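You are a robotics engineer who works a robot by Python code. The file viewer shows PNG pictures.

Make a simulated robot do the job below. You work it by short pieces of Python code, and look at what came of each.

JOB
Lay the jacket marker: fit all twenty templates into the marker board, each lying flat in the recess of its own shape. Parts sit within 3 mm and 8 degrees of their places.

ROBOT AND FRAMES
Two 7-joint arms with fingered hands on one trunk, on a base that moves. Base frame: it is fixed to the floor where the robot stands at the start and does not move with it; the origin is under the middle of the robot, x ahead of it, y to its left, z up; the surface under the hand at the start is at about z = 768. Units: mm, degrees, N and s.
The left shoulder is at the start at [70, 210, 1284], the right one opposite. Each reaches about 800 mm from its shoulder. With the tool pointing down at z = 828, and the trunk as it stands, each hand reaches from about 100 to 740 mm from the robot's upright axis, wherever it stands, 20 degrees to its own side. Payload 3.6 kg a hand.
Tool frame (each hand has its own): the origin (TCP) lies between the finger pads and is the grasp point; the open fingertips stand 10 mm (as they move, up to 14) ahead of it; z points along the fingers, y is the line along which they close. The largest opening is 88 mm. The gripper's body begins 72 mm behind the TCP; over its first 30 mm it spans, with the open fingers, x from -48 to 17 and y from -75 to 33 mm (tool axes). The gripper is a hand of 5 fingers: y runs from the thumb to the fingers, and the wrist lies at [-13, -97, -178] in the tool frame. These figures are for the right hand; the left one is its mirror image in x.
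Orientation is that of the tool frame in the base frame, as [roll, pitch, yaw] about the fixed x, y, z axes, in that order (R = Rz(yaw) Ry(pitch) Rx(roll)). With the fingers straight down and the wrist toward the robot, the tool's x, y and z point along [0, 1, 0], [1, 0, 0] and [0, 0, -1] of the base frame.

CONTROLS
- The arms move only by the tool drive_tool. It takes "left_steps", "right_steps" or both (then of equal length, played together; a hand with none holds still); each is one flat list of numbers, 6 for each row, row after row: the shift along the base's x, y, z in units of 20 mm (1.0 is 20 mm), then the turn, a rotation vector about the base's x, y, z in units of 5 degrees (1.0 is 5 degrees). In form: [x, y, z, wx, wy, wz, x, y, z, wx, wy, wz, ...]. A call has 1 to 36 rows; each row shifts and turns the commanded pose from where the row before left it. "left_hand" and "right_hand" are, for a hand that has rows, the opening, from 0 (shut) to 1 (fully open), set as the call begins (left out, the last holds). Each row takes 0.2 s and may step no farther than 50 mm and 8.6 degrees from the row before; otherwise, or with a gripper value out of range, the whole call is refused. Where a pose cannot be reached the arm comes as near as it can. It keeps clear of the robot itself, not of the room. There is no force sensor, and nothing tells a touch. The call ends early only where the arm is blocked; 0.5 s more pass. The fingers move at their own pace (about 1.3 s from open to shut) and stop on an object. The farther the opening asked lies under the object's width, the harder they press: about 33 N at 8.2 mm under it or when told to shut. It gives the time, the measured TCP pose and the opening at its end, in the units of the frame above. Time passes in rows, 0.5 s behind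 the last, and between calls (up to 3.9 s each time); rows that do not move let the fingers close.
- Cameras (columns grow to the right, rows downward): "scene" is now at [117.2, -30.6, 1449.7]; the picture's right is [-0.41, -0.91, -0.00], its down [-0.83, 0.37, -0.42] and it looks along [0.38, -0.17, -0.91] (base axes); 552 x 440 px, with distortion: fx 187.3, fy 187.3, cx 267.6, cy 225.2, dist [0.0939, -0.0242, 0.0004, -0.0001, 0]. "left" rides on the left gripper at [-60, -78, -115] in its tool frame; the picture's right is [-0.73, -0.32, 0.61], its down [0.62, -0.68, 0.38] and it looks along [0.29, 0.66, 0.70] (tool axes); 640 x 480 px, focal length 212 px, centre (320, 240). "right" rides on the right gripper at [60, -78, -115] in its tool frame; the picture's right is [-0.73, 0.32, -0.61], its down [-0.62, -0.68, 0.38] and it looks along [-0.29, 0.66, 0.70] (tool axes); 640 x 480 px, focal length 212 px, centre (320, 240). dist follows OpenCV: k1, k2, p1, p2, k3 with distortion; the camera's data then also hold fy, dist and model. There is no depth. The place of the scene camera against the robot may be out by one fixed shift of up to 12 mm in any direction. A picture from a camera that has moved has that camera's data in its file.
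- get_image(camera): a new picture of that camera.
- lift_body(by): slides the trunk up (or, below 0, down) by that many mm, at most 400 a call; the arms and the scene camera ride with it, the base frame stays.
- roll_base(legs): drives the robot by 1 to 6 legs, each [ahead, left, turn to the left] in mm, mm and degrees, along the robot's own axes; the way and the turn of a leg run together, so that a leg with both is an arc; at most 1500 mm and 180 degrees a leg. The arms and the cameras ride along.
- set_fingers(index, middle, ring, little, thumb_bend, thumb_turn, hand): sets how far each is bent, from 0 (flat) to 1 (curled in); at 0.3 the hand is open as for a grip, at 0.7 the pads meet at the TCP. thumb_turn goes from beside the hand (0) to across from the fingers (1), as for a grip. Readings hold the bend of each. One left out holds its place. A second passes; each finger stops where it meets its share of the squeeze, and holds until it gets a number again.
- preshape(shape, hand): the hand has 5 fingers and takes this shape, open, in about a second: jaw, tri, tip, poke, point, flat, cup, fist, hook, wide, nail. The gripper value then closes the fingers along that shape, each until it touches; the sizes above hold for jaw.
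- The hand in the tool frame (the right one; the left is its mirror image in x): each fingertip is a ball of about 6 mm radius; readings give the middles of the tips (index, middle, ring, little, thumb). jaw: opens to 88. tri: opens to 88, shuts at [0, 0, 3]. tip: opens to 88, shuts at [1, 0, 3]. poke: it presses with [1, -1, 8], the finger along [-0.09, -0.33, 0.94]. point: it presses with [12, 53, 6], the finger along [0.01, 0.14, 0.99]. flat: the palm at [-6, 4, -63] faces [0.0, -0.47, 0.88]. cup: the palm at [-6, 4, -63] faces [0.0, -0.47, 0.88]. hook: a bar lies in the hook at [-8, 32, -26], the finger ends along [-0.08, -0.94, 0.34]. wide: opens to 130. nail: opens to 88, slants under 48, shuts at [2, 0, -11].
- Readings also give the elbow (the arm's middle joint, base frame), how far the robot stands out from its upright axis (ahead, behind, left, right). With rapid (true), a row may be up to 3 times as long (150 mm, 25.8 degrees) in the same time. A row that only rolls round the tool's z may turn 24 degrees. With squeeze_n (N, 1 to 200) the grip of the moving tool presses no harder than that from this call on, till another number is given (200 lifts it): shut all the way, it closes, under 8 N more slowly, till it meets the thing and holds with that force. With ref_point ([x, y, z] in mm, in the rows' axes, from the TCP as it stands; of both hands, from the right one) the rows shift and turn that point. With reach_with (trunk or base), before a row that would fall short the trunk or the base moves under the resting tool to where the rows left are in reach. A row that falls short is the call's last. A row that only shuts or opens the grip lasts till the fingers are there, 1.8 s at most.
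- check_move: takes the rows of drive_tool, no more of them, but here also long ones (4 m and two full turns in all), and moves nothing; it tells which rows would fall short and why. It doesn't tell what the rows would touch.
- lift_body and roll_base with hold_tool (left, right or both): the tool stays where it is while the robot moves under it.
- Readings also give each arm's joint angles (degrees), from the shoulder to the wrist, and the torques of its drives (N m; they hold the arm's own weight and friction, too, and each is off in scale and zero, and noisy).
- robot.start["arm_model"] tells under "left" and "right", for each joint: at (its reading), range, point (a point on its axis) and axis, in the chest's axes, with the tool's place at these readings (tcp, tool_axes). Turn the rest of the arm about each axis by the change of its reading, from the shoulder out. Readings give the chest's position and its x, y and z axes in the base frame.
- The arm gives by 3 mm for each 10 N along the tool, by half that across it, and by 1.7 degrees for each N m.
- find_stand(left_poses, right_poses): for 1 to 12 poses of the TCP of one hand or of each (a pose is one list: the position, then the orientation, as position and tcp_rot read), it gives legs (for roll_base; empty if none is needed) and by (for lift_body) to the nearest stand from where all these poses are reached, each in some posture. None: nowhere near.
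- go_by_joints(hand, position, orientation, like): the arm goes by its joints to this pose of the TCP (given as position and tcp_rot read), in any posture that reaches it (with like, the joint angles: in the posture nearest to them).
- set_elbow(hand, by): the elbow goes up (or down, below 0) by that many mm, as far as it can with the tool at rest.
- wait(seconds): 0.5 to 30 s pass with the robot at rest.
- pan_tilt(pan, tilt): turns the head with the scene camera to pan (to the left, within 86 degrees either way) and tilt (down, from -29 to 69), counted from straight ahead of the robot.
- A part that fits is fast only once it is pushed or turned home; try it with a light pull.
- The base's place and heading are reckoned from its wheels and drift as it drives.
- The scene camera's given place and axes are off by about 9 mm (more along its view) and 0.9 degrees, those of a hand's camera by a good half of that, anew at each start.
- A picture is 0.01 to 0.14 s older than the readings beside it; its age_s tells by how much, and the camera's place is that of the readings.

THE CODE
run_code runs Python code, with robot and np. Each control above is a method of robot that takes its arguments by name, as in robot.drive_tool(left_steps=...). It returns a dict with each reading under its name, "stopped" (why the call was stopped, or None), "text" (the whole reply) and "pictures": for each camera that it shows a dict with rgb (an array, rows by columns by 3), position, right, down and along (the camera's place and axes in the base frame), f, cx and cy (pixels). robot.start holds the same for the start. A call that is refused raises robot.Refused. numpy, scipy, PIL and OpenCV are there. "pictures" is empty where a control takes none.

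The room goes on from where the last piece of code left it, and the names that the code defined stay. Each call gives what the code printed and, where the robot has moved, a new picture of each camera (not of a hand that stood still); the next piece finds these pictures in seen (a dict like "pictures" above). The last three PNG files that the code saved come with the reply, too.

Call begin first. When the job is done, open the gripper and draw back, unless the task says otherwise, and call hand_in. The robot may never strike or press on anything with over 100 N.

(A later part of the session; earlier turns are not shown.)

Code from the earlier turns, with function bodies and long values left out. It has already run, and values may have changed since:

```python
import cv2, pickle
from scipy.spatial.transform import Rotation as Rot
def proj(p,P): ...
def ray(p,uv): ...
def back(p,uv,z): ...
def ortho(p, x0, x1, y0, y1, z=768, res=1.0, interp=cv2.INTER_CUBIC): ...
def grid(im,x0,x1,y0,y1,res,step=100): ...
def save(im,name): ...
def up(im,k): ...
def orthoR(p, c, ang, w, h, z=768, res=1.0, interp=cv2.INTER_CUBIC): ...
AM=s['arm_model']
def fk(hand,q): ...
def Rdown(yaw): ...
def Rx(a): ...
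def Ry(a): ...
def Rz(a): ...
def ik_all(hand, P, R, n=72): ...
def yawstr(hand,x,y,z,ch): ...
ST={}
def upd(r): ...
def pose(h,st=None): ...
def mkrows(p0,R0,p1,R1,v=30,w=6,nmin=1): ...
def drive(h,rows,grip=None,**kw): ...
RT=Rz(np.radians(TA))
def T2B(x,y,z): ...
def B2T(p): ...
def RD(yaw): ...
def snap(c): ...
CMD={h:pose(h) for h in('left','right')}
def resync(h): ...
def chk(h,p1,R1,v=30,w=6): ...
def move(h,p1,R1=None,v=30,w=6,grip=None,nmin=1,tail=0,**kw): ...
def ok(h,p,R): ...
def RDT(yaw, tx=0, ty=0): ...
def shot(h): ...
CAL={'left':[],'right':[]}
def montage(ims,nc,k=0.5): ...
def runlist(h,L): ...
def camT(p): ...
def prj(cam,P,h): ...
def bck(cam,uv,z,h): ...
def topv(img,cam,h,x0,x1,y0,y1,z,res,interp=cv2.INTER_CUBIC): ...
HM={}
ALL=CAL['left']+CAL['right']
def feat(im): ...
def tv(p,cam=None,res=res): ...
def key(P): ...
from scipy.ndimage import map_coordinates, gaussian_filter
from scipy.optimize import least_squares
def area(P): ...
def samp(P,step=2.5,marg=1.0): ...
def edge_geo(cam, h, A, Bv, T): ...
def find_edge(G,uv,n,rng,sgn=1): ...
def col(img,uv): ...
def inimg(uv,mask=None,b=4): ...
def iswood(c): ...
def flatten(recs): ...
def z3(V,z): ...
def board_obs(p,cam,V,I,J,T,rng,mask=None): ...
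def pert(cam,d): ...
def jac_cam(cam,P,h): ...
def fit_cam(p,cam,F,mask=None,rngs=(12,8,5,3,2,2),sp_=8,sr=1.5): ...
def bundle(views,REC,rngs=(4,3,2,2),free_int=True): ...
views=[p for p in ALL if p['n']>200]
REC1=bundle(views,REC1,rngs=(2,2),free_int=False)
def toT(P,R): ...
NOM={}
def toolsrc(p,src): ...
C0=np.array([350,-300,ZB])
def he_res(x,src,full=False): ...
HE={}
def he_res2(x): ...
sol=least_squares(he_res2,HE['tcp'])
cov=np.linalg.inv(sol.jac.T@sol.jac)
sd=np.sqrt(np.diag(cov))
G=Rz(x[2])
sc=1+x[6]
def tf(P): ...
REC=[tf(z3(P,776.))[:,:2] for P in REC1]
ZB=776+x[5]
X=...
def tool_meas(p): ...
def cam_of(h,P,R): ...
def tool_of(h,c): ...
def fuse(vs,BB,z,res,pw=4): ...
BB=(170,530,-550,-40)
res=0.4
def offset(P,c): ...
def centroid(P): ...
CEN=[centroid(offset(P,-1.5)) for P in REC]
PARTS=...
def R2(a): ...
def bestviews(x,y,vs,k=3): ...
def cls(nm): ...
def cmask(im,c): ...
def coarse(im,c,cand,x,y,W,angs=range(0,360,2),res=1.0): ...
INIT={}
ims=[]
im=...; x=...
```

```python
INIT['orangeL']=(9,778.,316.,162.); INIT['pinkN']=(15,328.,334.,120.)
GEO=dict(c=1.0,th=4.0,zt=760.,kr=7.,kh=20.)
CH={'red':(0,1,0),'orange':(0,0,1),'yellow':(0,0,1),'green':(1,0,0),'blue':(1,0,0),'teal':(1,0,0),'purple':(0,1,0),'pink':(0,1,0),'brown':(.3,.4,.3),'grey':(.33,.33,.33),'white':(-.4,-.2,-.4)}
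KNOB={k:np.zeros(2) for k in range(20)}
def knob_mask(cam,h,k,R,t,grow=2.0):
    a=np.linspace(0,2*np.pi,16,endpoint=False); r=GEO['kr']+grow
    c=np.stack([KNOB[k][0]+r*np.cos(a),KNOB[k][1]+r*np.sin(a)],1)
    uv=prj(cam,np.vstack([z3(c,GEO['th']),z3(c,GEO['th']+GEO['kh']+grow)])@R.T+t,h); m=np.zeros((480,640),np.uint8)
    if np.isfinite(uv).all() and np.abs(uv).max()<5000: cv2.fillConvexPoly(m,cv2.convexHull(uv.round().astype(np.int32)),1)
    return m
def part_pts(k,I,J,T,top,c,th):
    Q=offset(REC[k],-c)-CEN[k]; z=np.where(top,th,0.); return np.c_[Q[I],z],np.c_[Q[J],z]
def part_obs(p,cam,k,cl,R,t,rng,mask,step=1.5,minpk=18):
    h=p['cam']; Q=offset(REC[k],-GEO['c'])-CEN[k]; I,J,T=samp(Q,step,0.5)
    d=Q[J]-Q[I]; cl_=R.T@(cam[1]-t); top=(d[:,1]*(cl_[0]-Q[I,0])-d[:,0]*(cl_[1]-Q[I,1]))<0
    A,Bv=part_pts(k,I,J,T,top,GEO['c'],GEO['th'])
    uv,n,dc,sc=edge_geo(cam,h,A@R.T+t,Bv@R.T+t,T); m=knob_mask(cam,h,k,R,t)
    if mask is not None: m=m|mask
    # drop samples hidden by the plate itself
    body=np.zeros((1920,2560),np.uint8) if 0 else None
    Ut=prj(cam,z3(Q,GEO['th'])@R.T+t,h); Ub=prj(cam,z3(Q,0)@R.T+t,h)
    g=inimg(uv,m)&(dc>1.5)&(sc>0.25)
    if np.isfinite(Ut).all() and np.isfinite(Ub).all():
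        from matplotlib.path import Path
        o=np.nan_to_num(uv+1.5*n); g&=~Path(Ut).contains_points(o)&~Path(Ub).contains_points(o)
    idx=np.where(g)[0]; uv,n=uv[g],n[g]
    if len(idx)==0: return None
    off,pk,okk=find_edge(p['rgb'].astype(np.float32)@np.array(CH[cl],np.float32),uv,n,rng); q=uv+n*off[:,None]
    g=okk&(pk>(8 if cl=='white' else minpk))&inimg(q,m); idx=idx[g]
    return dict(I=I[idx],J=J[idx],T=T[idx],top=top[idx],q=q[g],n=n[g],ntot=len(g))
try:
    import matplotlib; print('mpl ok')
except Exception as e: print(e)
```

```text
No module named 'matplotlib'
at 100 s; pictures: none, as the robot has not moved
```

```python
def inpoly(U,o):
    A=U[None];Bv=np.roll(U,-1,0)[None]; x=o[:,0:1];y=o[:,1:2]
    c=((A[...,1]>y)!=(Bv[...,1]>y))&(x<(Bv[...,0]-A[...,0])*(y-A[...,1])/(Bv[...,1]-A[...,1]+1e-12)+A[...,0])
    return c.sum(1)%2==1
def part_obs(p,cam,k,cl,R,t,rng,mask,step=1.5,minpk=18):
    h=p['cam']; Q=offset(REC[k],-GEO['c'])-CEN[k]; I,J,T=samp(Q,step,0.5)
    d=Q[J]-Q[I]; cl_=R.T@(cam[1]-t); top=(d[:,1]*(cl_[0]-Q[I,0])-d[:,0]*(cl_[1]-Q[I,1]))<0
    A,Bv=part_pts(k,I,J,T,top,GEO['c'],GEO['th'])
    uv,n,dc,sc=edge_geo(cam,h,A@R.T+t,Bv@R.T+t,T); m=knob_mask(cam,h,k,R,t)
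    if mask is not None: m=m|mask
    Ut=prj(cam,z3(Q,GEO['th'])@R.T+t,h); Ub=prj(cam,z3(Q,0)@R.T+t,h)
    g=inimg(uv,m)&(dc>1.5)&(sc>0.25)
    if np.isfinite(Ut).all() and np.isfinite(Ub).all():
        o=np.nan_to_num(uv+1.5*n); g&=~inpoly(Ut,o)&~inpoly(Ub,o)
    idx=np.where(g)[0]; uv,n=uv[g],n[g]
    if len(idx)==0: return None
    off,pk,okk=find_edge(p['rgb'].astype(np.float32)@np.array(CH[cl],np.float32),uv,n,rng); q=uv+n*off[:,None]
    g=okk&(pk>(8 if cl=='white' else minpk))&inimg(q,m); idx=idx[g]
    return dict(I=I[idx],J=J[idx],T=T[idx],top=top[idx],q=q[g],n=n[g],ntot=len(g))
def part_res(o,cam,h,k,R,t,c,th,b):
    A,Bv=part_pts(k,o['I'],o['J'],o['T'],o['top'],c,th); P=(A+(Bv-A)*o['T'][:,None])@R.T+t
    return ((prj(cam,P,h)-o['q'])*o['n']).sum(1)+b
FIT={}
for nm,(k,x,y,a) in INIT.items():
    vs=[p for p in bestviews(x,y,ALL,8)]
    z=np.array([x,y,a,GEO['zt'],GEO['c'],GEO['th']],float); g0=dict(GEO)
    for rng in (5,3,2,2):
        GEO.update(c=z[4],th=z[5])
        obs=[(p,part_obs(p,p['c'],k,cls(nm),Rz(np.radians(z[2])),np.array([z[0],z[1],z[3]]),rng,HM[p['cam']])) for p in vs]; obs=[(p,o) for p,o in obs if o and len(o['q'])>5]
        def f(z): return np.concatenate([part_res(o,p['c'],p['cam'],k,Rz(np.radians(z[2])),np.array([z[0],z[1],z[3]]),z[4],z[5],-0.25) for p,o in obs]+[[(z[3]-760)/5,(z[4]-1)/2,(z[5]-4)/2]])
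        z=least_squares(f,z,loss='soft_l1',f_scale=0.3).x
    GEO.update(g0); FIT[nm]=(k,z); r=f(z)
    print(nm,k,z.round(2),len(obs),len(r),round(1.48*np.median(np.abs(r)),2))
```

```text
orangeL 9 [785.32 318.27 163.51 759.94   0.86   5.81] 1 85 0.09
grey 17 [ 8.1062e+02  2.3556e+02 -1.6500e+00  7.6000e+02 -2.0000e-01  4.7500e+00] 3 72 0.1
redF 13 [7.2699e+02 1.4937e+02 9.4850e+01 7.5990e+02 3.6000e-01 4.8800e+00] 5 602 0.35
purpleL 10 [ 7.2096e+02 -2.7220e+01  2.8600e+02  7.6055e+02  6.5000e-01  5.4400e+00] 8 1064 0.23
greenF 11 [6.3264e+02 3.4343e+02 1.7707e+02 7.6096e+02 4.9000e-01 5.1700e+00] 8 688 0.24
pinkF 19 [6.4622e+02 1.1489e+02 3.4911e+02 7.6029e+02 7.0000e-02 5.4900e+00] 8 401 0.27
brown1 16 [5.6527e+02 2.7112e+02 2.9593e+02 7.6105e+02 4.3000e-01 4.8600e+00] 7 271 0.29
blueL 4 [5.6261e+02 1.9819e+02 3.5650e+02 7.6069e+02 5.1000e-01 5.3400e+00] 8 1181 0.21
brown2 18 [5.8514e+02 4.4790e+01 2.3397e+02 7.6122e+02 4.9000e-01 5.2100e+00] 8 344 0.3
blueM 8 [ 5.8069e+02 -1.1176e+02  2.7480e+02  7.6013e+02  4.3000e-01  4.7800e+00] 8 1392 0.14
yellowM 3 [ 6.1409e+02 -2.8322e+02  1.3034e+02  7.6026e+02  2.9000e-01  4.7000e+00] 8 983 0.18
greenN 2 [4.5204e+02 4.2500e+01 1.6347e+02 7.6032e+02 4.9000e-01 5.0600e+00] 8 1245 0.19
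yellowL 7 [426.27 286.95 144.7  761.61   1.     6.16] 7 751 0.44
white 14 [4.0049e+02 1.3010e+02 2.6433e+02 7.6532e+02 4.0000e-01 9.0000e-01] 8 797 0.33
pinkN 15 [ 3.2790e+02  3.3379e+02  1.1886e+02  7.6043e+02 -3.1000e-01  4.0500e+00] 3 134 0.36
redN 0 [2.7188e+02 1.5591e+02 8.4680e+01 7.6005e+02 7.0000e-01 5.9800e+00] 8 1041 0.27
tealL 1 [1.9664e+02 2.9455e+02 8.7020e+01 7.5984e+02 5.6000e-01 5.2600e+00] 2 200 0.17
purpleR 6 [ 6.2378e+02 -5.0789e+02  2.8427e+02  7.6032e+02  4.3000e-01  4.8500e+00] 8 1113 0.13
tealR 12 [ 5.7044e+02 -6.8432e+02  2.6270e+01  7.6009e+02  4.2000e-01  5.1600e+00] 8 1082 0.21
orangeR 5 [ 3.2803e+02 -6.7220e+02  2.0694e+02  7.5992e+02  4.4000e-01  5.2000e+00] 8 894 0.18
at 100 s; pictures: none, as the robot has not moved
```

```python
np.set_printoptions(suppress=True,linewidth=160)
GEO.update(c=0.45,th=5.0,zt=760.2)
p=CAL['left'][14]; im=p['rgb']; g=lambda a:(255*(a/255.)**0.6).astype(np.uint8)
save(g(up(im[20:260,400:640],4)),'a.png')
p=CAL['right'][9]; save(g(up(p['rgb'][200:440,0:300],4)),'b.png')
p=CAL['left'][12]; q=CAL['left'][21]
save(np.hstack([up(p['rgb'][40:200,440:600],4),up(CAL['right'][15]['rgb'][30:190,40:200],4)]),'c.png')
```

```text
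at 100 s; pictures: a.png, b.png, c.png
```

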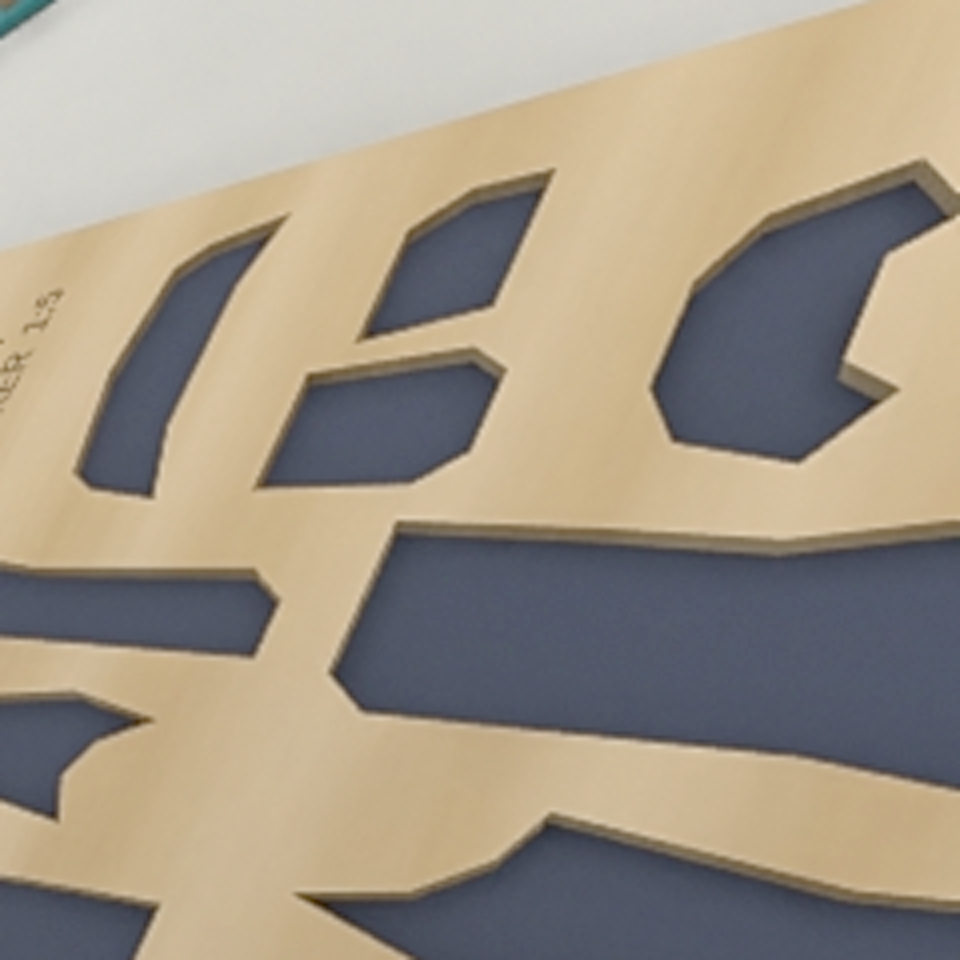

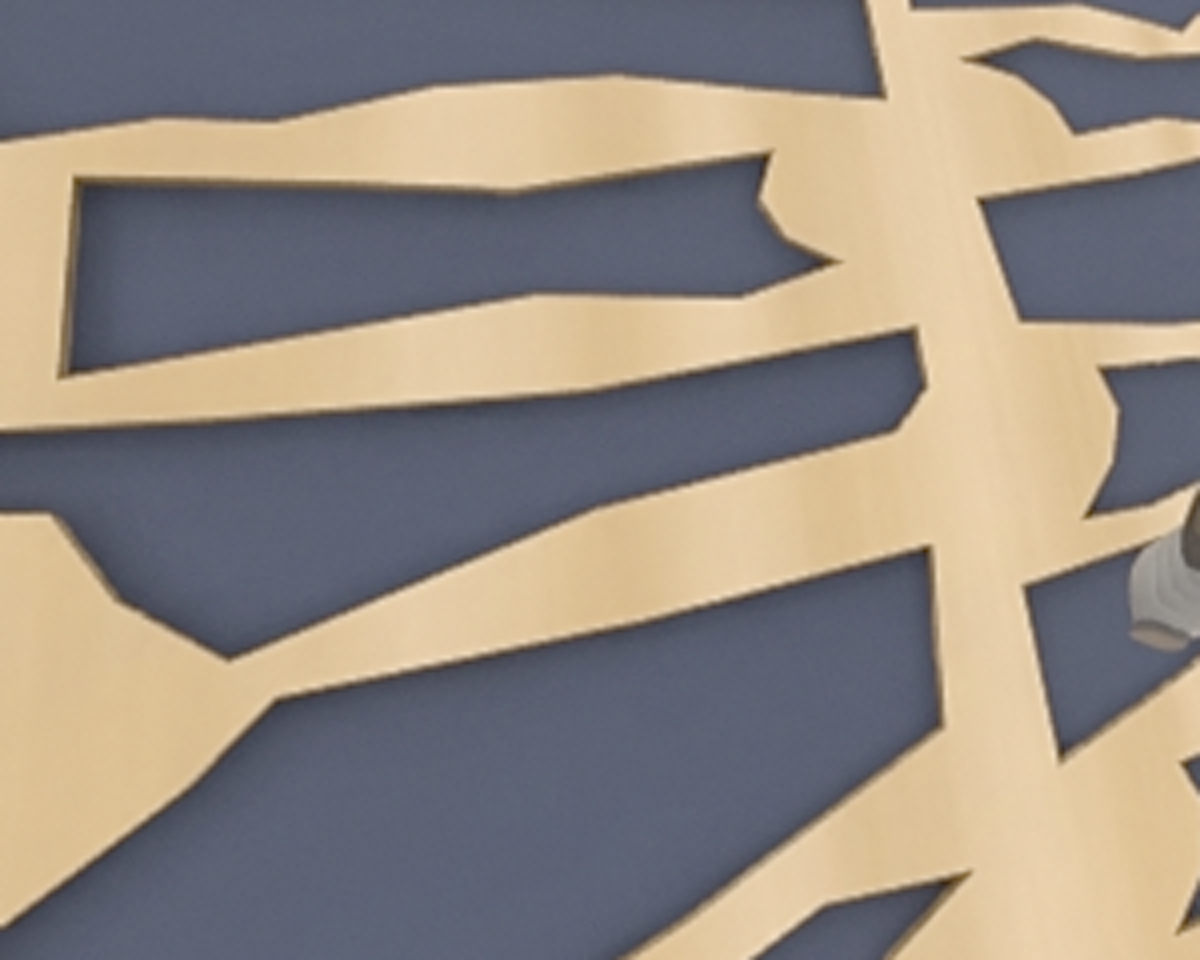

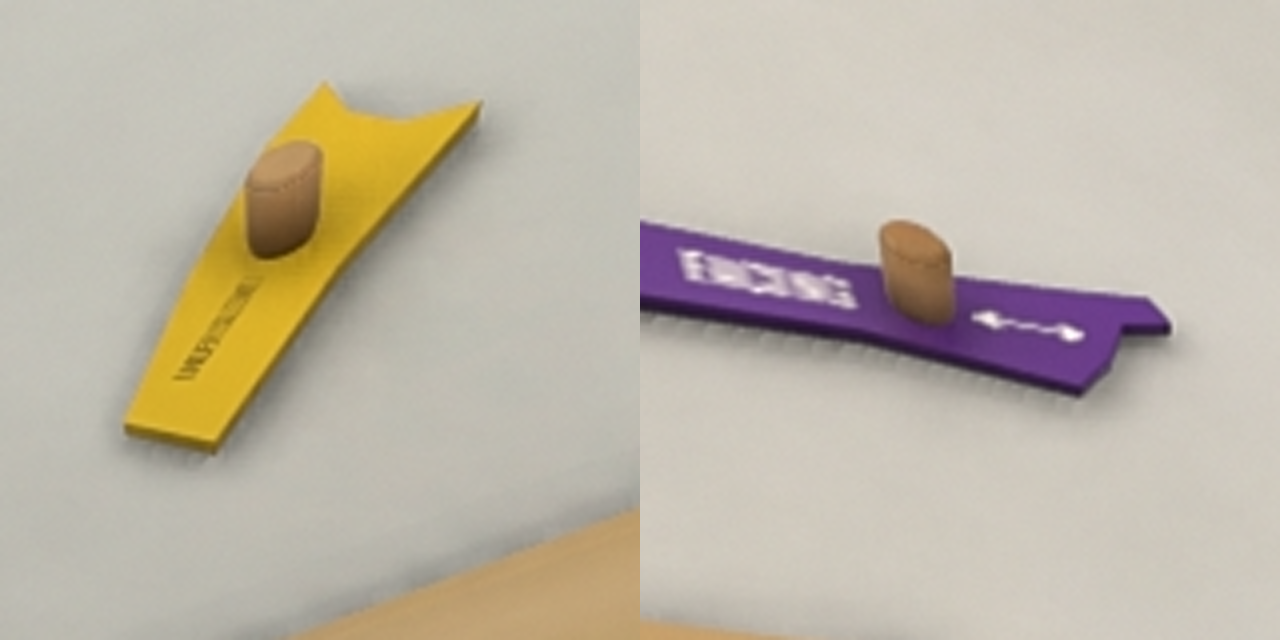

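```python
def find_edge_rgb(img,uv,n,rng,Wt=None):
    ts=np.arange(-rng-1.5,rng+1.51,0.25); Q=np.nan_to_num(uv[:,None,:]+ts[None,:,None]*n[:,None,:],nan=-9)
    pr=np.stack([map_coordinates(img[...,c].astype(np.float32),[Q[...,1],Q[...,0]],order=1,mode='nearest') for c in range(img.shape[2])],-1)
    g=np.linalg.norm(pr[:,6:]-pr[:,:-6],axis=-1); tg=ts[3:-3]
    k=(g*(1-0.3*(tg/(rng+0.75))**2)).argmax(1); ii=np.arange(len(k)); pk=g[ii,k]
    w=np.clip(g-0.6*pk[:,None],0,None)*(np.abs(tg[None]-tg[k][:,None])<=1.3)
    return (w*tg).sum(1)/np.maximum(w.sum(1),1e-9),pk,(k>0)&(k<len(tg)-1)
def knob_samples(cam,h,c3,r,kh,R=np.eye(3)):
    # c3: base centre. returns (angle,height fraction) of silhouette samples + uv + normal
    cl=R.T@(cam[1]-c3); D=np.hypot(*cl[:2]); a0=np.arctan2(cl[1],cl[0]); S=[]
    if D>r*1.2:
        da=np.arccos(r/D)
        S+=[(a0+s_*da,f,0) for s_ in(-1,1) for f in np.linspace(.15,.85,8)]
        S+=[(a,1.,1) for a in a0+np.linspace(da,2*np.pi-da,14)]+[(a,0.,1) for a in a0+np.linspace(-da,da,12)]
    else: S+=[(a,1.,1) for a in np.linspace(0,2*np.pi,30,endpoint=False)]
    S=np.array(S); pt=lambda a,f,rr=r:np.stack([rr*np.cos(a),rr*np.sin(a),f*kh],1)@R.T+c3
    uv=prj(cam,pt(S[:,0],S[:,1]),h); t=prj(cam,pt(S[:,0]+0.02*S[:,2],S[:,1]+0.02*(1-S[:,2])),h)-uv; t/=np.linalg.norm(t,axis=1)[:,None]
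    n=np.stack([-t[:,1],t[:,0]],1); cc=prj(cam,c3+R@[0,0,kh/2],h); n*=np.sign(((uv-cc)*n).sum(1))[:,None]
    return S,uv,n
def chroma(im):
    f=im.astype(np.float32)+8; s_=f.sum(-1,keepdims=True); return np.concatenate([f/s_*400,np.log(s_)*25],-1)
def fit_knob(vs,c0,zb,free=True,R=np.eye(3)):
    z=np.array([c0[0],c0[1],GEO['kr'],GEO['kh']])
    for rng in(5,4,3,2,2):
        obs=[]
        for p in vs:
            S,uv,n=knob_samples(p['c'],p['cam'],np.r_[z[:2],zb],z[2],z[3]); g=inimg(uv,HM[p['cam']])
            if 'chr' not in p: p['chr']=chroma(p['rgb'])
            off,pk,okk=find_edge_rgb(p['chr'],uv,n,rng); g&=okk&(pk>10); obs.append((p,S[g],(uv+n*off[:,None])[g],n[g]))
        wq=1 if free else 100
        def f(z): return np.concatenate([((prj(p['c'],np.stack([z[0]+z[2]*np.cos(S[:,0]),z[1]+z[2]*np.sin(S[:,0]),zb+S[:,1]*z[3]],1),p['cam'])-q)*n).sum(1) for p,S,q,n in obs]+[[(z[2]-GEO['kr'])*wq,(z[3]-GEO['kh'])*wq/3]])
        z=least_squares(f,z,loss='soft_l1',f_scale=0.3).x
    return z,1.48*np.median(np.abs(f(z)))
K0={'tealL':(196,303),'tealR':(560,-688),'orangeR':(318,-676),'orangeL':(791,316),'yellowL':(423,290),'yellowM':(615,-287),'purpleL':(718,-22),'purpleR':(623,-514),'grey':(812,236)}
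ims=[]
for nm,(k,z) in FIT.items():
    vs=bestviews(z[0],z[1],ALL,6); zz,e=fit_knob(vs,K0.get(nm,z[:2]),765.2)
    KNOB[k]=R2(z[2]).T@(zz[:2]-z[:2]); print(nm,k,zz.round(1),KNOB[k].round(1),round(e,2))
    p=vs[0]; S,uv,n=knob_samples(p['c'],p['cam'],np.r_[zz[:2],765.2],zz[2],zz[3]); c=uv.mean(0).round().astype(int)
    im=up(np.pad(p['rgb'],((30,30),(30,30),(0,0)))[c[1]+5:c[1]+55,c[0]+5:c[0]+55],5)
    for u in uv: cv2.circle(im,tuple(map(int,((u-c+25+0.5)*5))),1,(0,255,255),-1)
    cv2.putText(im,nm,(3,14),0,0.5,(0,0,0),1); ims.append(im)
save(montage(ims,5,1),'a.png')
```

```text
orangeL 9 [780.1 299.6   4.9  24.3] [-0.3 19.4] 0.57
grey 17 [814.2 237.8  -0.2  20.2] [3.5 2.3] 0.33
redF 13 [727.1 148.8   6.3  17.4] [-0.6 -0.1] 0.64
purpleL 10 [717.8 -20.6   5.5  20. ] [-7.2 -1.2] 0.5
greenF 11 [634.6 344.6   6.5  18.3] [-1.9 -1.3] 0.62
pinkF 19 [646.7 114.8   5.5  19.5] [0.5 0. ] 0.36
brown1 16 [571.8 273.8  10.6   5.8] [0.4 7.1] 1.19
blueL 4 [567.1 199.3   6.2  20. ] [4.4 1.4] 0.65
brown2 18 [590.6  41.6  11.3   7.9] [-0.6  6.3] 1.18
blueM 8 [ 581.7 -107.7    6.2   18.6] [-3.9  1.4] 0.44
yellowM 3 [ 621.3 -286.8    6.3   16.9] [-7.4 -3.2] 0.94
greenN 2 [452.2  42.4   6.5  19.3] [-0.2  0. ] 0.62
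yellowL 7 [423.5 290.    6.1  20.6] [ 4.  -0.9] 0.99
white 14 [400.2 127.9   5.6  20.2] [ 2.3 -0. ] 0.57
pinkN 15 [327.5 333.7   5.9  18.7] [0.1 0.4] 0.63
redN 0 [271.8 156.2   6.6  20.1] [0.3 0.1] 0.54
tealL 1 [197.  302.4   6.8  16.1] [7.9 0. ] 0.95
purpleR 6 [ 624.8 -515.2    5.8   19.1] [ 7.3 -0.8] 0.49
tealR 12 [ 564.4 -688.     5.8   19.3] [-7.1 -0.6] 0.44
orangeR 5 [ 320.8 -676.9    6.3   18.6] [8.6 1. ] 0.71
at 100 s; pictures: a.png
```

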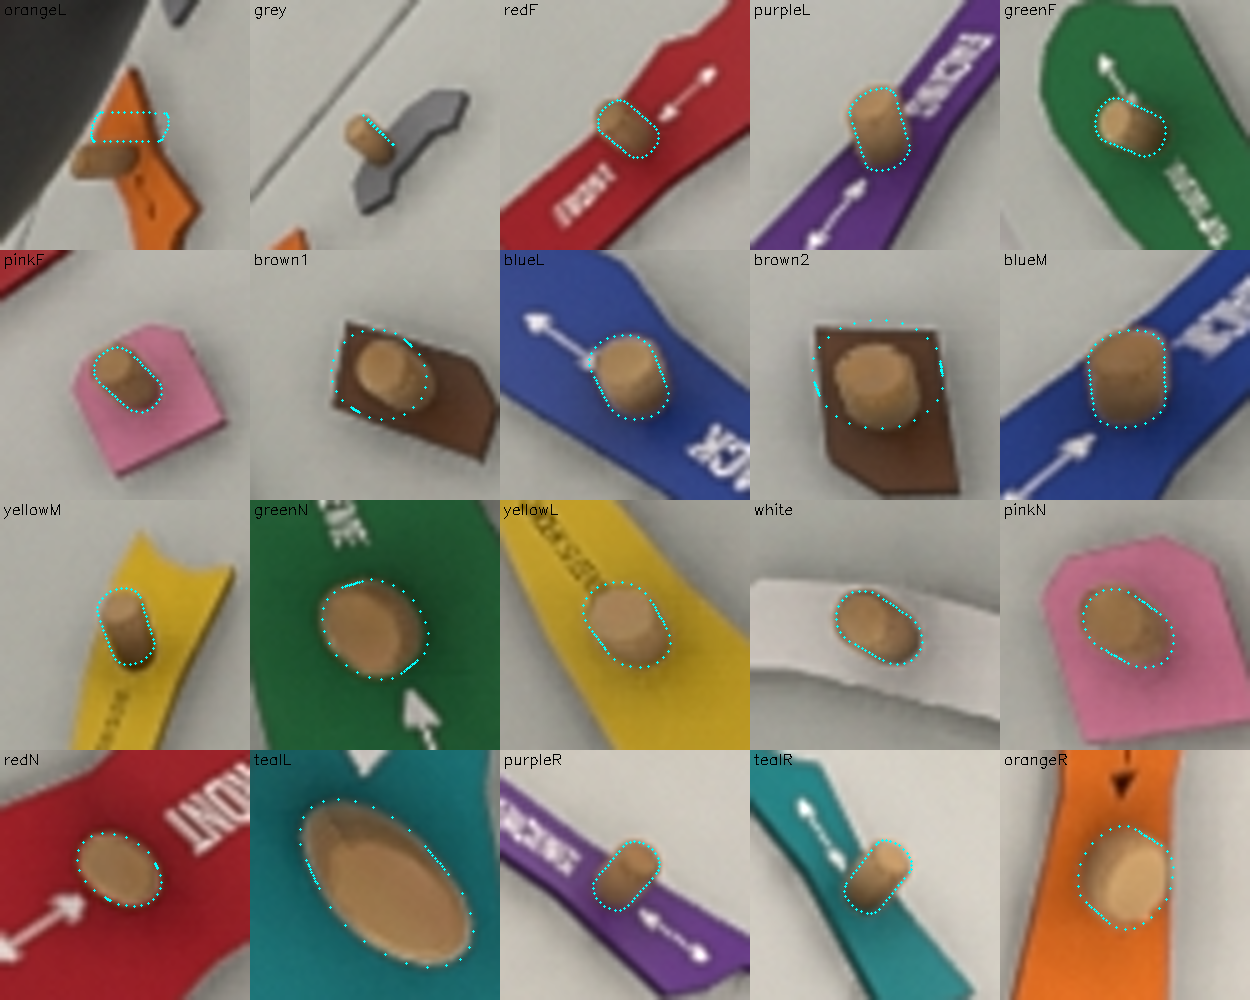

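```python
GEO.update(kr=6.0,kh=19.5)
for a,b in[(0,13),(1,12),(2,11),(3,7),(4,8),(6,10)]:
    m=(KNOB[a]+KNOB[b]*[-1,1])/2; KNOB[a]=m; KNOB[b]=m*[-1,1]
KNOB[9]=KNOB[5]*[-1,1]; KNOB[16]=np.zeros(2);KNOB[18]=np.zeros(2);KNOB[15]=np.zeros(2);KNOB[19]=np.zeros(2);KNOB[17]=np.array([3.,7.])
ims=[]
for sh in('tip','tri'):
    upd(robot.preshape(shape=sh,hand='left'))
    for g in(0.4,0.14):
        drive('left',[[0]*6]*2,grip=g); print(sh,g,ST['left_gripper_width'],ST['left_fingertips'],ST['left_bend']); ims.append(snap('left')['rgb'])
save(montage(ims,2,1),'a.png')
```

```text
tip 0.4 34.4 [[0.5, 23.1, 2.9], [6.8, -2.9, -39.6], [20.9, -6.1, -45.4], [31.3, -6.5, -52.5], [0.3, -25.0, 2.9]] [0.54, 0.93, 0.95, 0.96, 0.56, 1.0]
tip 0.14 11.4 [[-1.1, 11.3, 2.8], [6.8, -2.9, -39.6], [21.1, -5.6, -47.2], [31.3, -6.5, -52.5], [0.3, -11.4, 2.0]] [0.65, 0.93, 0.95, 0.96, 0.65, 1.0]
tri 0.4 34.0 [[-7.3, 23.6, 3.6], [8.3, 23.2, 3.4], [21.1, -5.6, -47.2], [30.3, -6.9, -52.1], [-0.1, -24.1, 4.3]] [0.54, 0.55, 0.95, 0.96, 0.55, 1.0]
tri 0.14 9.9 [[-7.2, 12.2, 4.3], [7.0, 11.6, 3.2], [21.1, -5.6, -47.2], [31.3, -6.7, -52.3], [-0.1, -12.0, 1.8]] [0.64, 0.64, 0.95, 0.96, 0.65, 1.0]
at 108 s; pictures: scene, left, a.png
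```

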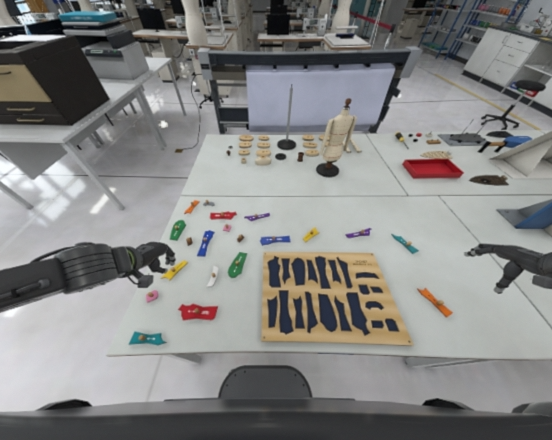

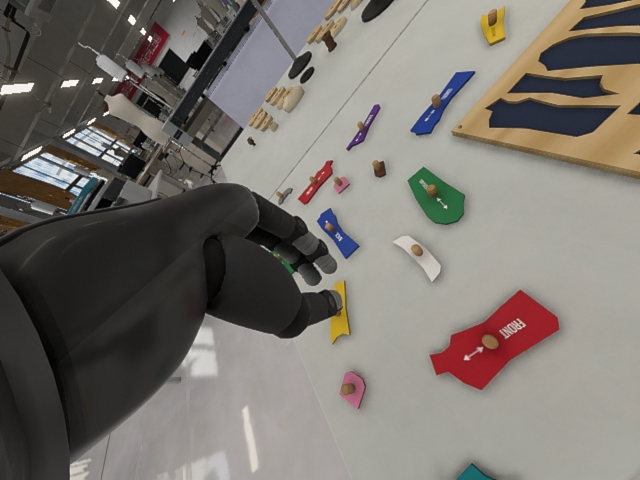

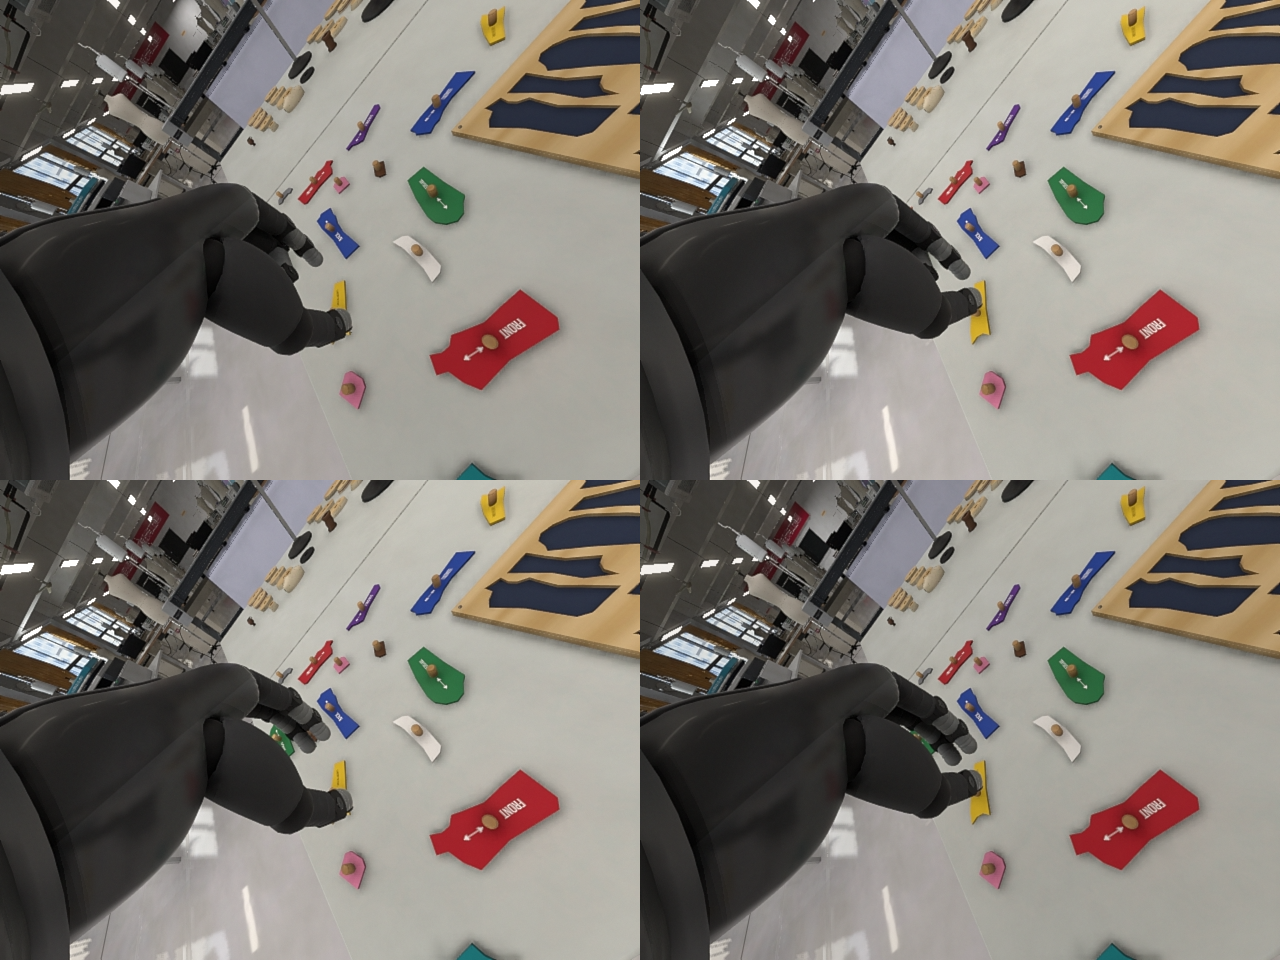

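```python
DR=np.zeros(3)  # odometry table frame -> world: rotation DR[2] deg about origin, then shift
def b2w(P,R):
    M=Rz(np.radians(DR[2]))@RT.T; return M@P+np.r_[DR[:2],0],M@R
def w2b(P,R):
    M=Rz(np.radians(DR[2]))@RT.T; return M.T@(np.asarray(P,float)-np.r_[DR[:2],0]),M.T@R
def RW(yaw): return Rdown(90+yaw)
def yawof(R): return (np.degrees(np.arctan2(R[1,1],R[0,1]))+180)%360-180
def wrap(a): return (a+180)%360-180
def robotW():
    x,y,hd=ST['robot x, y, heading']; P,R=b2w(np.array([x,y,0.]),Rz(np.radians(hd))); return np.array([P[0],P[1],np.degrees(np.arctan2(R[1,0],R[0,0]))])
def toolW(h): return b2w(*pose(h))
def cmdW(h): return b2w(*CMD[h])
def look(h):
    p=snap(h); P,R=tool_meas(p); p['tool0']=b2w(RT@P,RT@R); p['c']=cam_of(h,*p['tool0']); return p
def goW(h,P,R=None,**kw):
    R=cmdW(h)[1] if R is None else R
    r=move(h,*w2b(P,R),**kw)
    if not r.get('bad') and kw.get('v',30)>=15:
        Pm,Rm=pose(h); Pc,Rc=CMD[h]; CMD[h]=(Pc+0.25*(Pm-Pc),Rot.from_rotvec(0.25*Rot.from_matrix(Rm@Rc.T).as_rotvec()).as_matrix()@Rc)
    return r
def margin(h,P,R,stand,ch):
    M=Rz(np.radians(stand[2])); Pc=M.T@(np.asarray(P,float)-[stand[0],stand[1],ch]); o=ik_all(h,Pc,M.T@R,36); rg=np.array(AM[h]['range']); sg=1 if h=='left' else -1
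    best=(-1,None)
    for q,e in o:
        if not(e[1]*sg>200 or e[0]>230): continue
        if e[2]+ch<900: continue
        m=np.minimum(q-rg[:,0],rg[:,1]-q); m[3]=min(q[3]-22,rg[3,1]-q[3]); m=m.min()
        if m>best[0]: best=(m,q)
    return best
STATE={nm:dict(k=k,pose=z[:3].copy(),placed=False) for nm,(k,z) in FIT.items()}
def knobW(nm):
    S=STATE[nm]; return S['pose'][:2]+R2(S['pose'][2])@KNOB[S['k']]
ZG=779.5
def scan(nm,h,stand1,stand2,ch=1284,step=15):
    S=STATE[nm]; k=S['k']; a=np.r_[knobW(nm),ZG]; b=np.r_[CEN[k]+KNOB[k],ZG+8]; out=[]
    for psi in range(-180,180,step):
        out.append((psi,wrap(psi+S['pose'][2]),margin(h,a,RW(psi+S['pose'][2]),stand1,ch)[0],margin(h,b,RW(psi),stand2,ch)[0]))
    return np.array(out)
print(robotW()); print({k:CEN[k].round(0) for k in range(20)})
print(scan('redN','left',robotW(),robotW()).round(0).T)
def polymask(pts,d=7):
    m=np.zeros((480,640),np.uint8); cv2.fillPoly(m,[np.array(pts,np.int32)],1); return cv2.dilate(m,cv2.getStructuringElement(cv2.MORPH_ELLIPSE,(d,d)))
bodyA=[(0,235),(100,210),(190,190),(220,182),(245,185),(262,197)]; bodyB=[(207,316),(180,370),(120,425),(70,460),(68,480),(0,480)]
MK={('left','shut'):polymask(bodyA+[(295,213),(325,245),(337,262),(335,275),(322,285),(335,288),(343,300),(338,314),(312,325),(303,337),(285,338),(240,330)]+bodyB),
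    ('left','open'):polymask(bodyA+[(290,205),(318,228),(331,248),(333,268),(312,276),(300,280),(312,296),(340,297),(353,318),(345,335),(305,346),(290,355),(250,346)]+bodyB)}
```

```text
[-55.82605144 -79.06163406   1.        ]
{0: array([ 419., -110.]), 1: array([ 434., -156.]), 2: array([ 426., -209.]), 3: array([ 426., -259.]), 4: array([ 428., -301.]), 5: array([ 431., -349.]), 6: array([ 427., -390.]), 7: array([ 275., -102.]), 8: array([ 274., -145.]), 9: array([ 272., -193.]), 10: array([ 277., -233.]), 11: array([ 276., -289.]), 12: array([ 269., -338.]), 13: array([ 283., -391.]), 14: array([ 414., -467.]), 15: array([ 359., -441.]), 16: array([ 359., -485.]), 17: array([ 305., -455.]), 18: array([ 246., -445.]), 19: array([ 246., -490.])}
[[-180. -165. -150. -135. -120. -105.  -90.  -75.  -60.  -45.  -30.  -15.    0.   15.   30.   45.   60.   75.   90.  105.  120.  135.  150.  165.]
 [ -95.  -80.  -65.  -50.  -35.  -20.   -5.   10.   25.   40.   55.   70.   85.  100.  115.  130.  145.  160.  175. -170. -155. -140. -125. -110.]
 [  43.   45.   41.   37.   34.   31.   29.   28.   24.   15.    5.    0.    2.    3.    3.    7.   10.   11.   13.   18.   19.   27.   30.   40.]
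 [  -1.   -1.   -1.   -1.    8.   25.   35.   39.   41.   41.   37.   29.   21.   16.   11.    7.    3.   -1.   -1.   -1.   -1.   -1.   -1.   -1.]]
at 108 s; pictures: none, as the robot has not moved
```

```python
def visib(h,k,psi):
    Q=REC[k]-CEN[k]; I,J,T=samp(Q,3); P=z3(Q[I]+(Q[J]-Q[I])*T[:,None]-KNOB[k],765)
    c=cam_of(h,np.array([0,0,ZG]),RW(psi)); return inimg(prj(c,P,h),MK[h,'shut']).mean()
print([(psi,round(visib('left',0,psi),2)) for psi in range(-180,180,15)])
def fit_table(nm,ps,mask,rngs=(6,4,2,2),z0=None):
    S=STATE[nm];k=S['k']; z=np.array(S['pose'] if z0 is None else z0,float); zi=z.copy()
    for rng in rngs:
        obs=[(p,part_obs(p,p['c'],k,cls(nm),Rz(np.radians(z[2])),np.array([z[0],z[1],GEO['zt']]),rng,mask)) for p in ps]; obs=[(p,o) for p,o in obs if o and len(o['q'])>5]
        if not obs: return z,0,9
        def f(z): return np.concatenate([part_res(o,p['c'],p['cam'],k,Rz(np.radians(z[2])),np.array([z[0],z[1],GEO['zt']]),GEO['c'],GEO['th'],-0.25) for p,o in obs]+[(z-zi)/20])
        z=least_squares(f,z,loss='soft_l1',f_scale=0.3).x
    r=f(z); return z,(np.abs(r)<1).sum()/sum(o['ntot'] for p,o in obs),1.48*np.median(np.abs(r))
def overlay(p,parts=(),recs=(),k=3,box=None,dots=None):
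    h=p['cam']; im=up(p['rgb'],k)
    def dr(P,c):
        uv=prj(p['c'],P,h)
        if np.isfinite(uv).all() and np.abs(uv).max()<3000: cv2.polylines(im,[(((uv+0.5)*k-0.5)*16).round().astype(np.int32)],True,c,1,cv2.LINE_AA,4)
    for kk in recs: dr(z3(REC[kk],ZB),(0,255,0))
    for kk,R,t in parts:
        Q=offset(REC[kk],-GEO['c'])-CEN[kk]; dr(z3(Q,GEO['th'])@R.T+t,(0,255,255))
        a=np.linspace(0,2*np.pi,20); dr(np.stack([KNOB[kk][0]+6*np.cos(a),KNOB[kk][1]+6*np.sin(a),0*a+GEO['th']+GEO['kh']],1)@R.T+t,(255,255,0))
    if dots is not None:
        for u in dots: cv2.circle(im,tuple(map(int,(u+0.5)*k)),1,(255,0,255),-1)
    if box is None: box=(170,130,520,430) if h=='left' else (110,130,460,430)
    return im[box[1]*k:box[3]*k,box[0]*k:box[2]*k]
h='left'; nm='redN'; psi=-100; S=STATE[nm]; yaw=wrap(psi+S['pose'][2])
goW(h,np.r_[knobW(nm),830],RW(yaw),grip=0.36,tail=2)
p=look(h); z,fr,e=fit_table(nm,[p],MK[h,'open']); print(z,S['pose'],fr,e,p['tool0'][0],knobW(nm))
save(overlay(p,[(S['k'],Rz(np.radians(z[2])),np.r_[z[:2],GEO['zt']])]),'a.png')
```

```text
[(-180, np.float64(0.67)), (-165, np.float64(0.7)), (-150, np.float64(0.74)), (-135, np.float64(0.78)), (-120, np.float64(0.77)), (-105, np.float64(0.75)), (-90, np.float64(0.66)), (-75, np.float64(0.62)), (-60, np.float64(0.52)), (-45, np.float64(0.5)), (-30, np.float64(0.54)), (-15, np.float64(0.59)), (0, np.float64(0.71)), (15, np.float64(0.74)), (30, np.float64(0.75)), (45, np.float64(0.75)), (60, np.float64(0.75)), (75, np.float64(0.74)), (90, np.float64(0.72)), (105, np.float64(0.58)), (120, np.float64(0.5)), (135, np.float64(0.5)), (150, np.float64(0.51)), (165, np.float64(0.63))]
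[271.99910507 155.42750272  84.56704611] [271.87809327 155.90803315  84.68179807] 0.9938271604938271 0.1452656295065191 [272.39445656 155.29880256 829.24467369] [271.89904538 156.36352067]
at 110 s; pictures: scene, left, a.png
```

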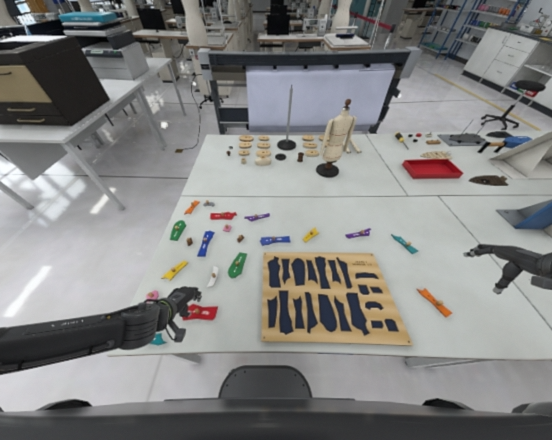

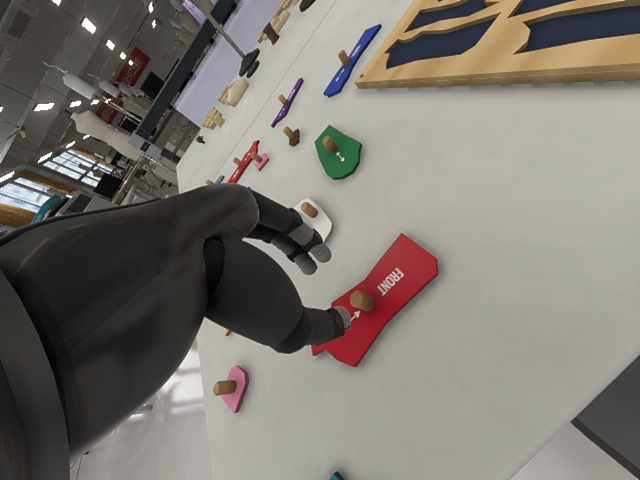

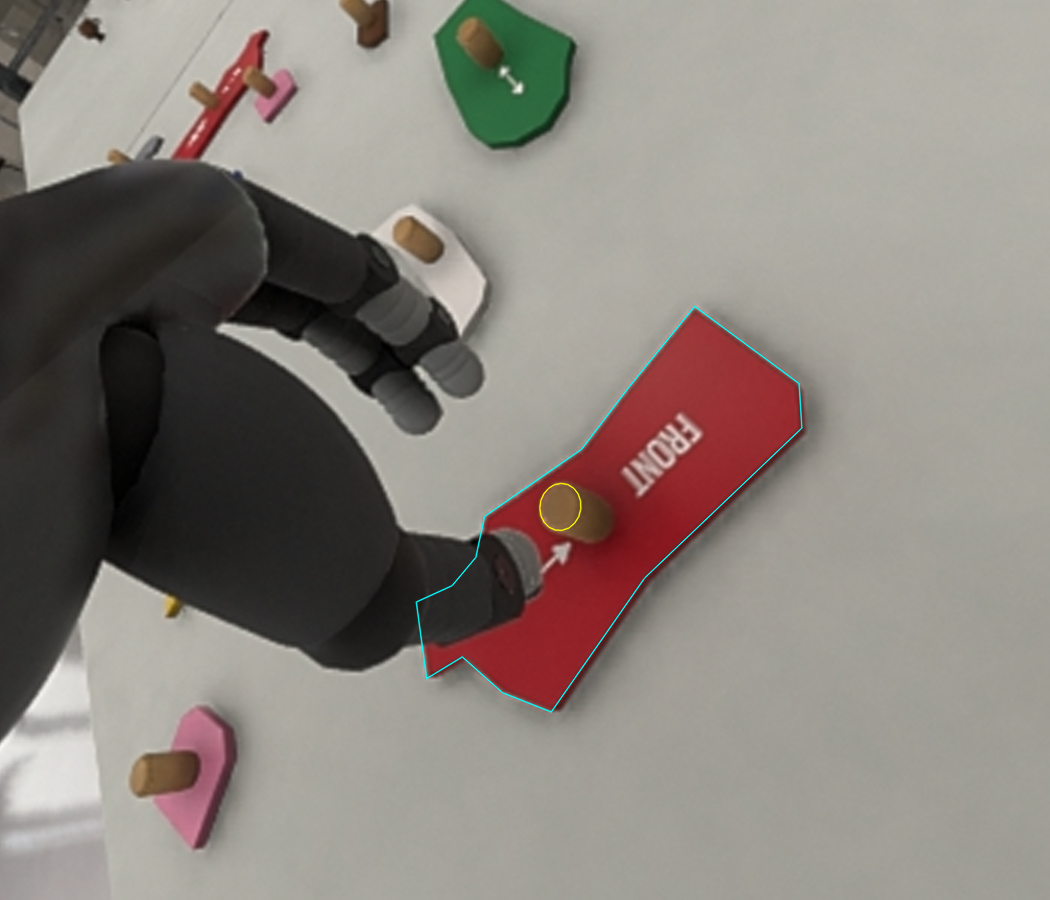

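```python
S['pose']=z
def rel(h,dP,rv=(0,0,0),about=None,v=10,w=3,tail=1,**kw):
    # small move in world axes; rv deg; about: world point
    Pm,Rm=toolW(h); Pc,Rc=cmdW(h); M=Rot.from_rotvec(np.radians(rv)).as_matrix(); d=np.array(dP,float)
    if about is not None: d=d+(M-np.eye(3))@(Pm-about)
    return goW(h,Pc+d,M@Rc,v=v,w=w,tail=tail,**kw)
def tips_uv(p):
    h=p['cam']; P,R=tool_of(h,p['c']); return prj(p['c'],np.array(p['st'][h+'_fingertips'])@R.T+P,h)
Pm,Rm=p['tool0']; tgt=np.r_[knobW(nm),790]-Rm[:,1]*1.0
rel(h,tgt-Pm,v=12)
p=look(h); z,fr,e=fit_table(nm,[p],MK[h,'open']); S['pose']=z; Pm,Rm=p['tool0']; tgt=np.r_[knobW(nm),ZG]-Rm[:,1]*1.0; print(z,fr,e,tgt-Pm)
rel(h,tgt-Pm,v=5)
p=look(h); z,fr,e=fit_table(nm,[p],MK[h,'open']); S['pose']=z; Pm,Rm=p['tool0']; tgt=np.r_[knobW(nm),ZG]-Rm[:,1]*1.0; print(z,fr,e,tgt-Pm)
save(overlay(p,[(S['k'],Rz(np.radians(z[2])),np.r_[z[:2],GEO['zt']])],dots=tips_uv(p),k=4,box=(220,180,460,380)),'a.png'); print(ST['left_fingertips'])
```

```text
[272.45758257 155.88398636  84.65002308] 1.0208333333333333 0.12900529239675987 [ -1.01714623  -0.60119961 -11.09109175]
[271.31992472 155.4992185   84.59086874] 1.0165289256198347 0.25473039603369074 [-2.1078748  -0.70310879  0.9564322 ]
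[[-7.1, 21.8, 3.5], [7.1, 21.8, 3.3], [21.1, -5.6, -47.2], [31.3, -6.7, -52.3], [0.0, -23.7, 2.8]]
at 113 s; pictures: scene, left, a.png
```

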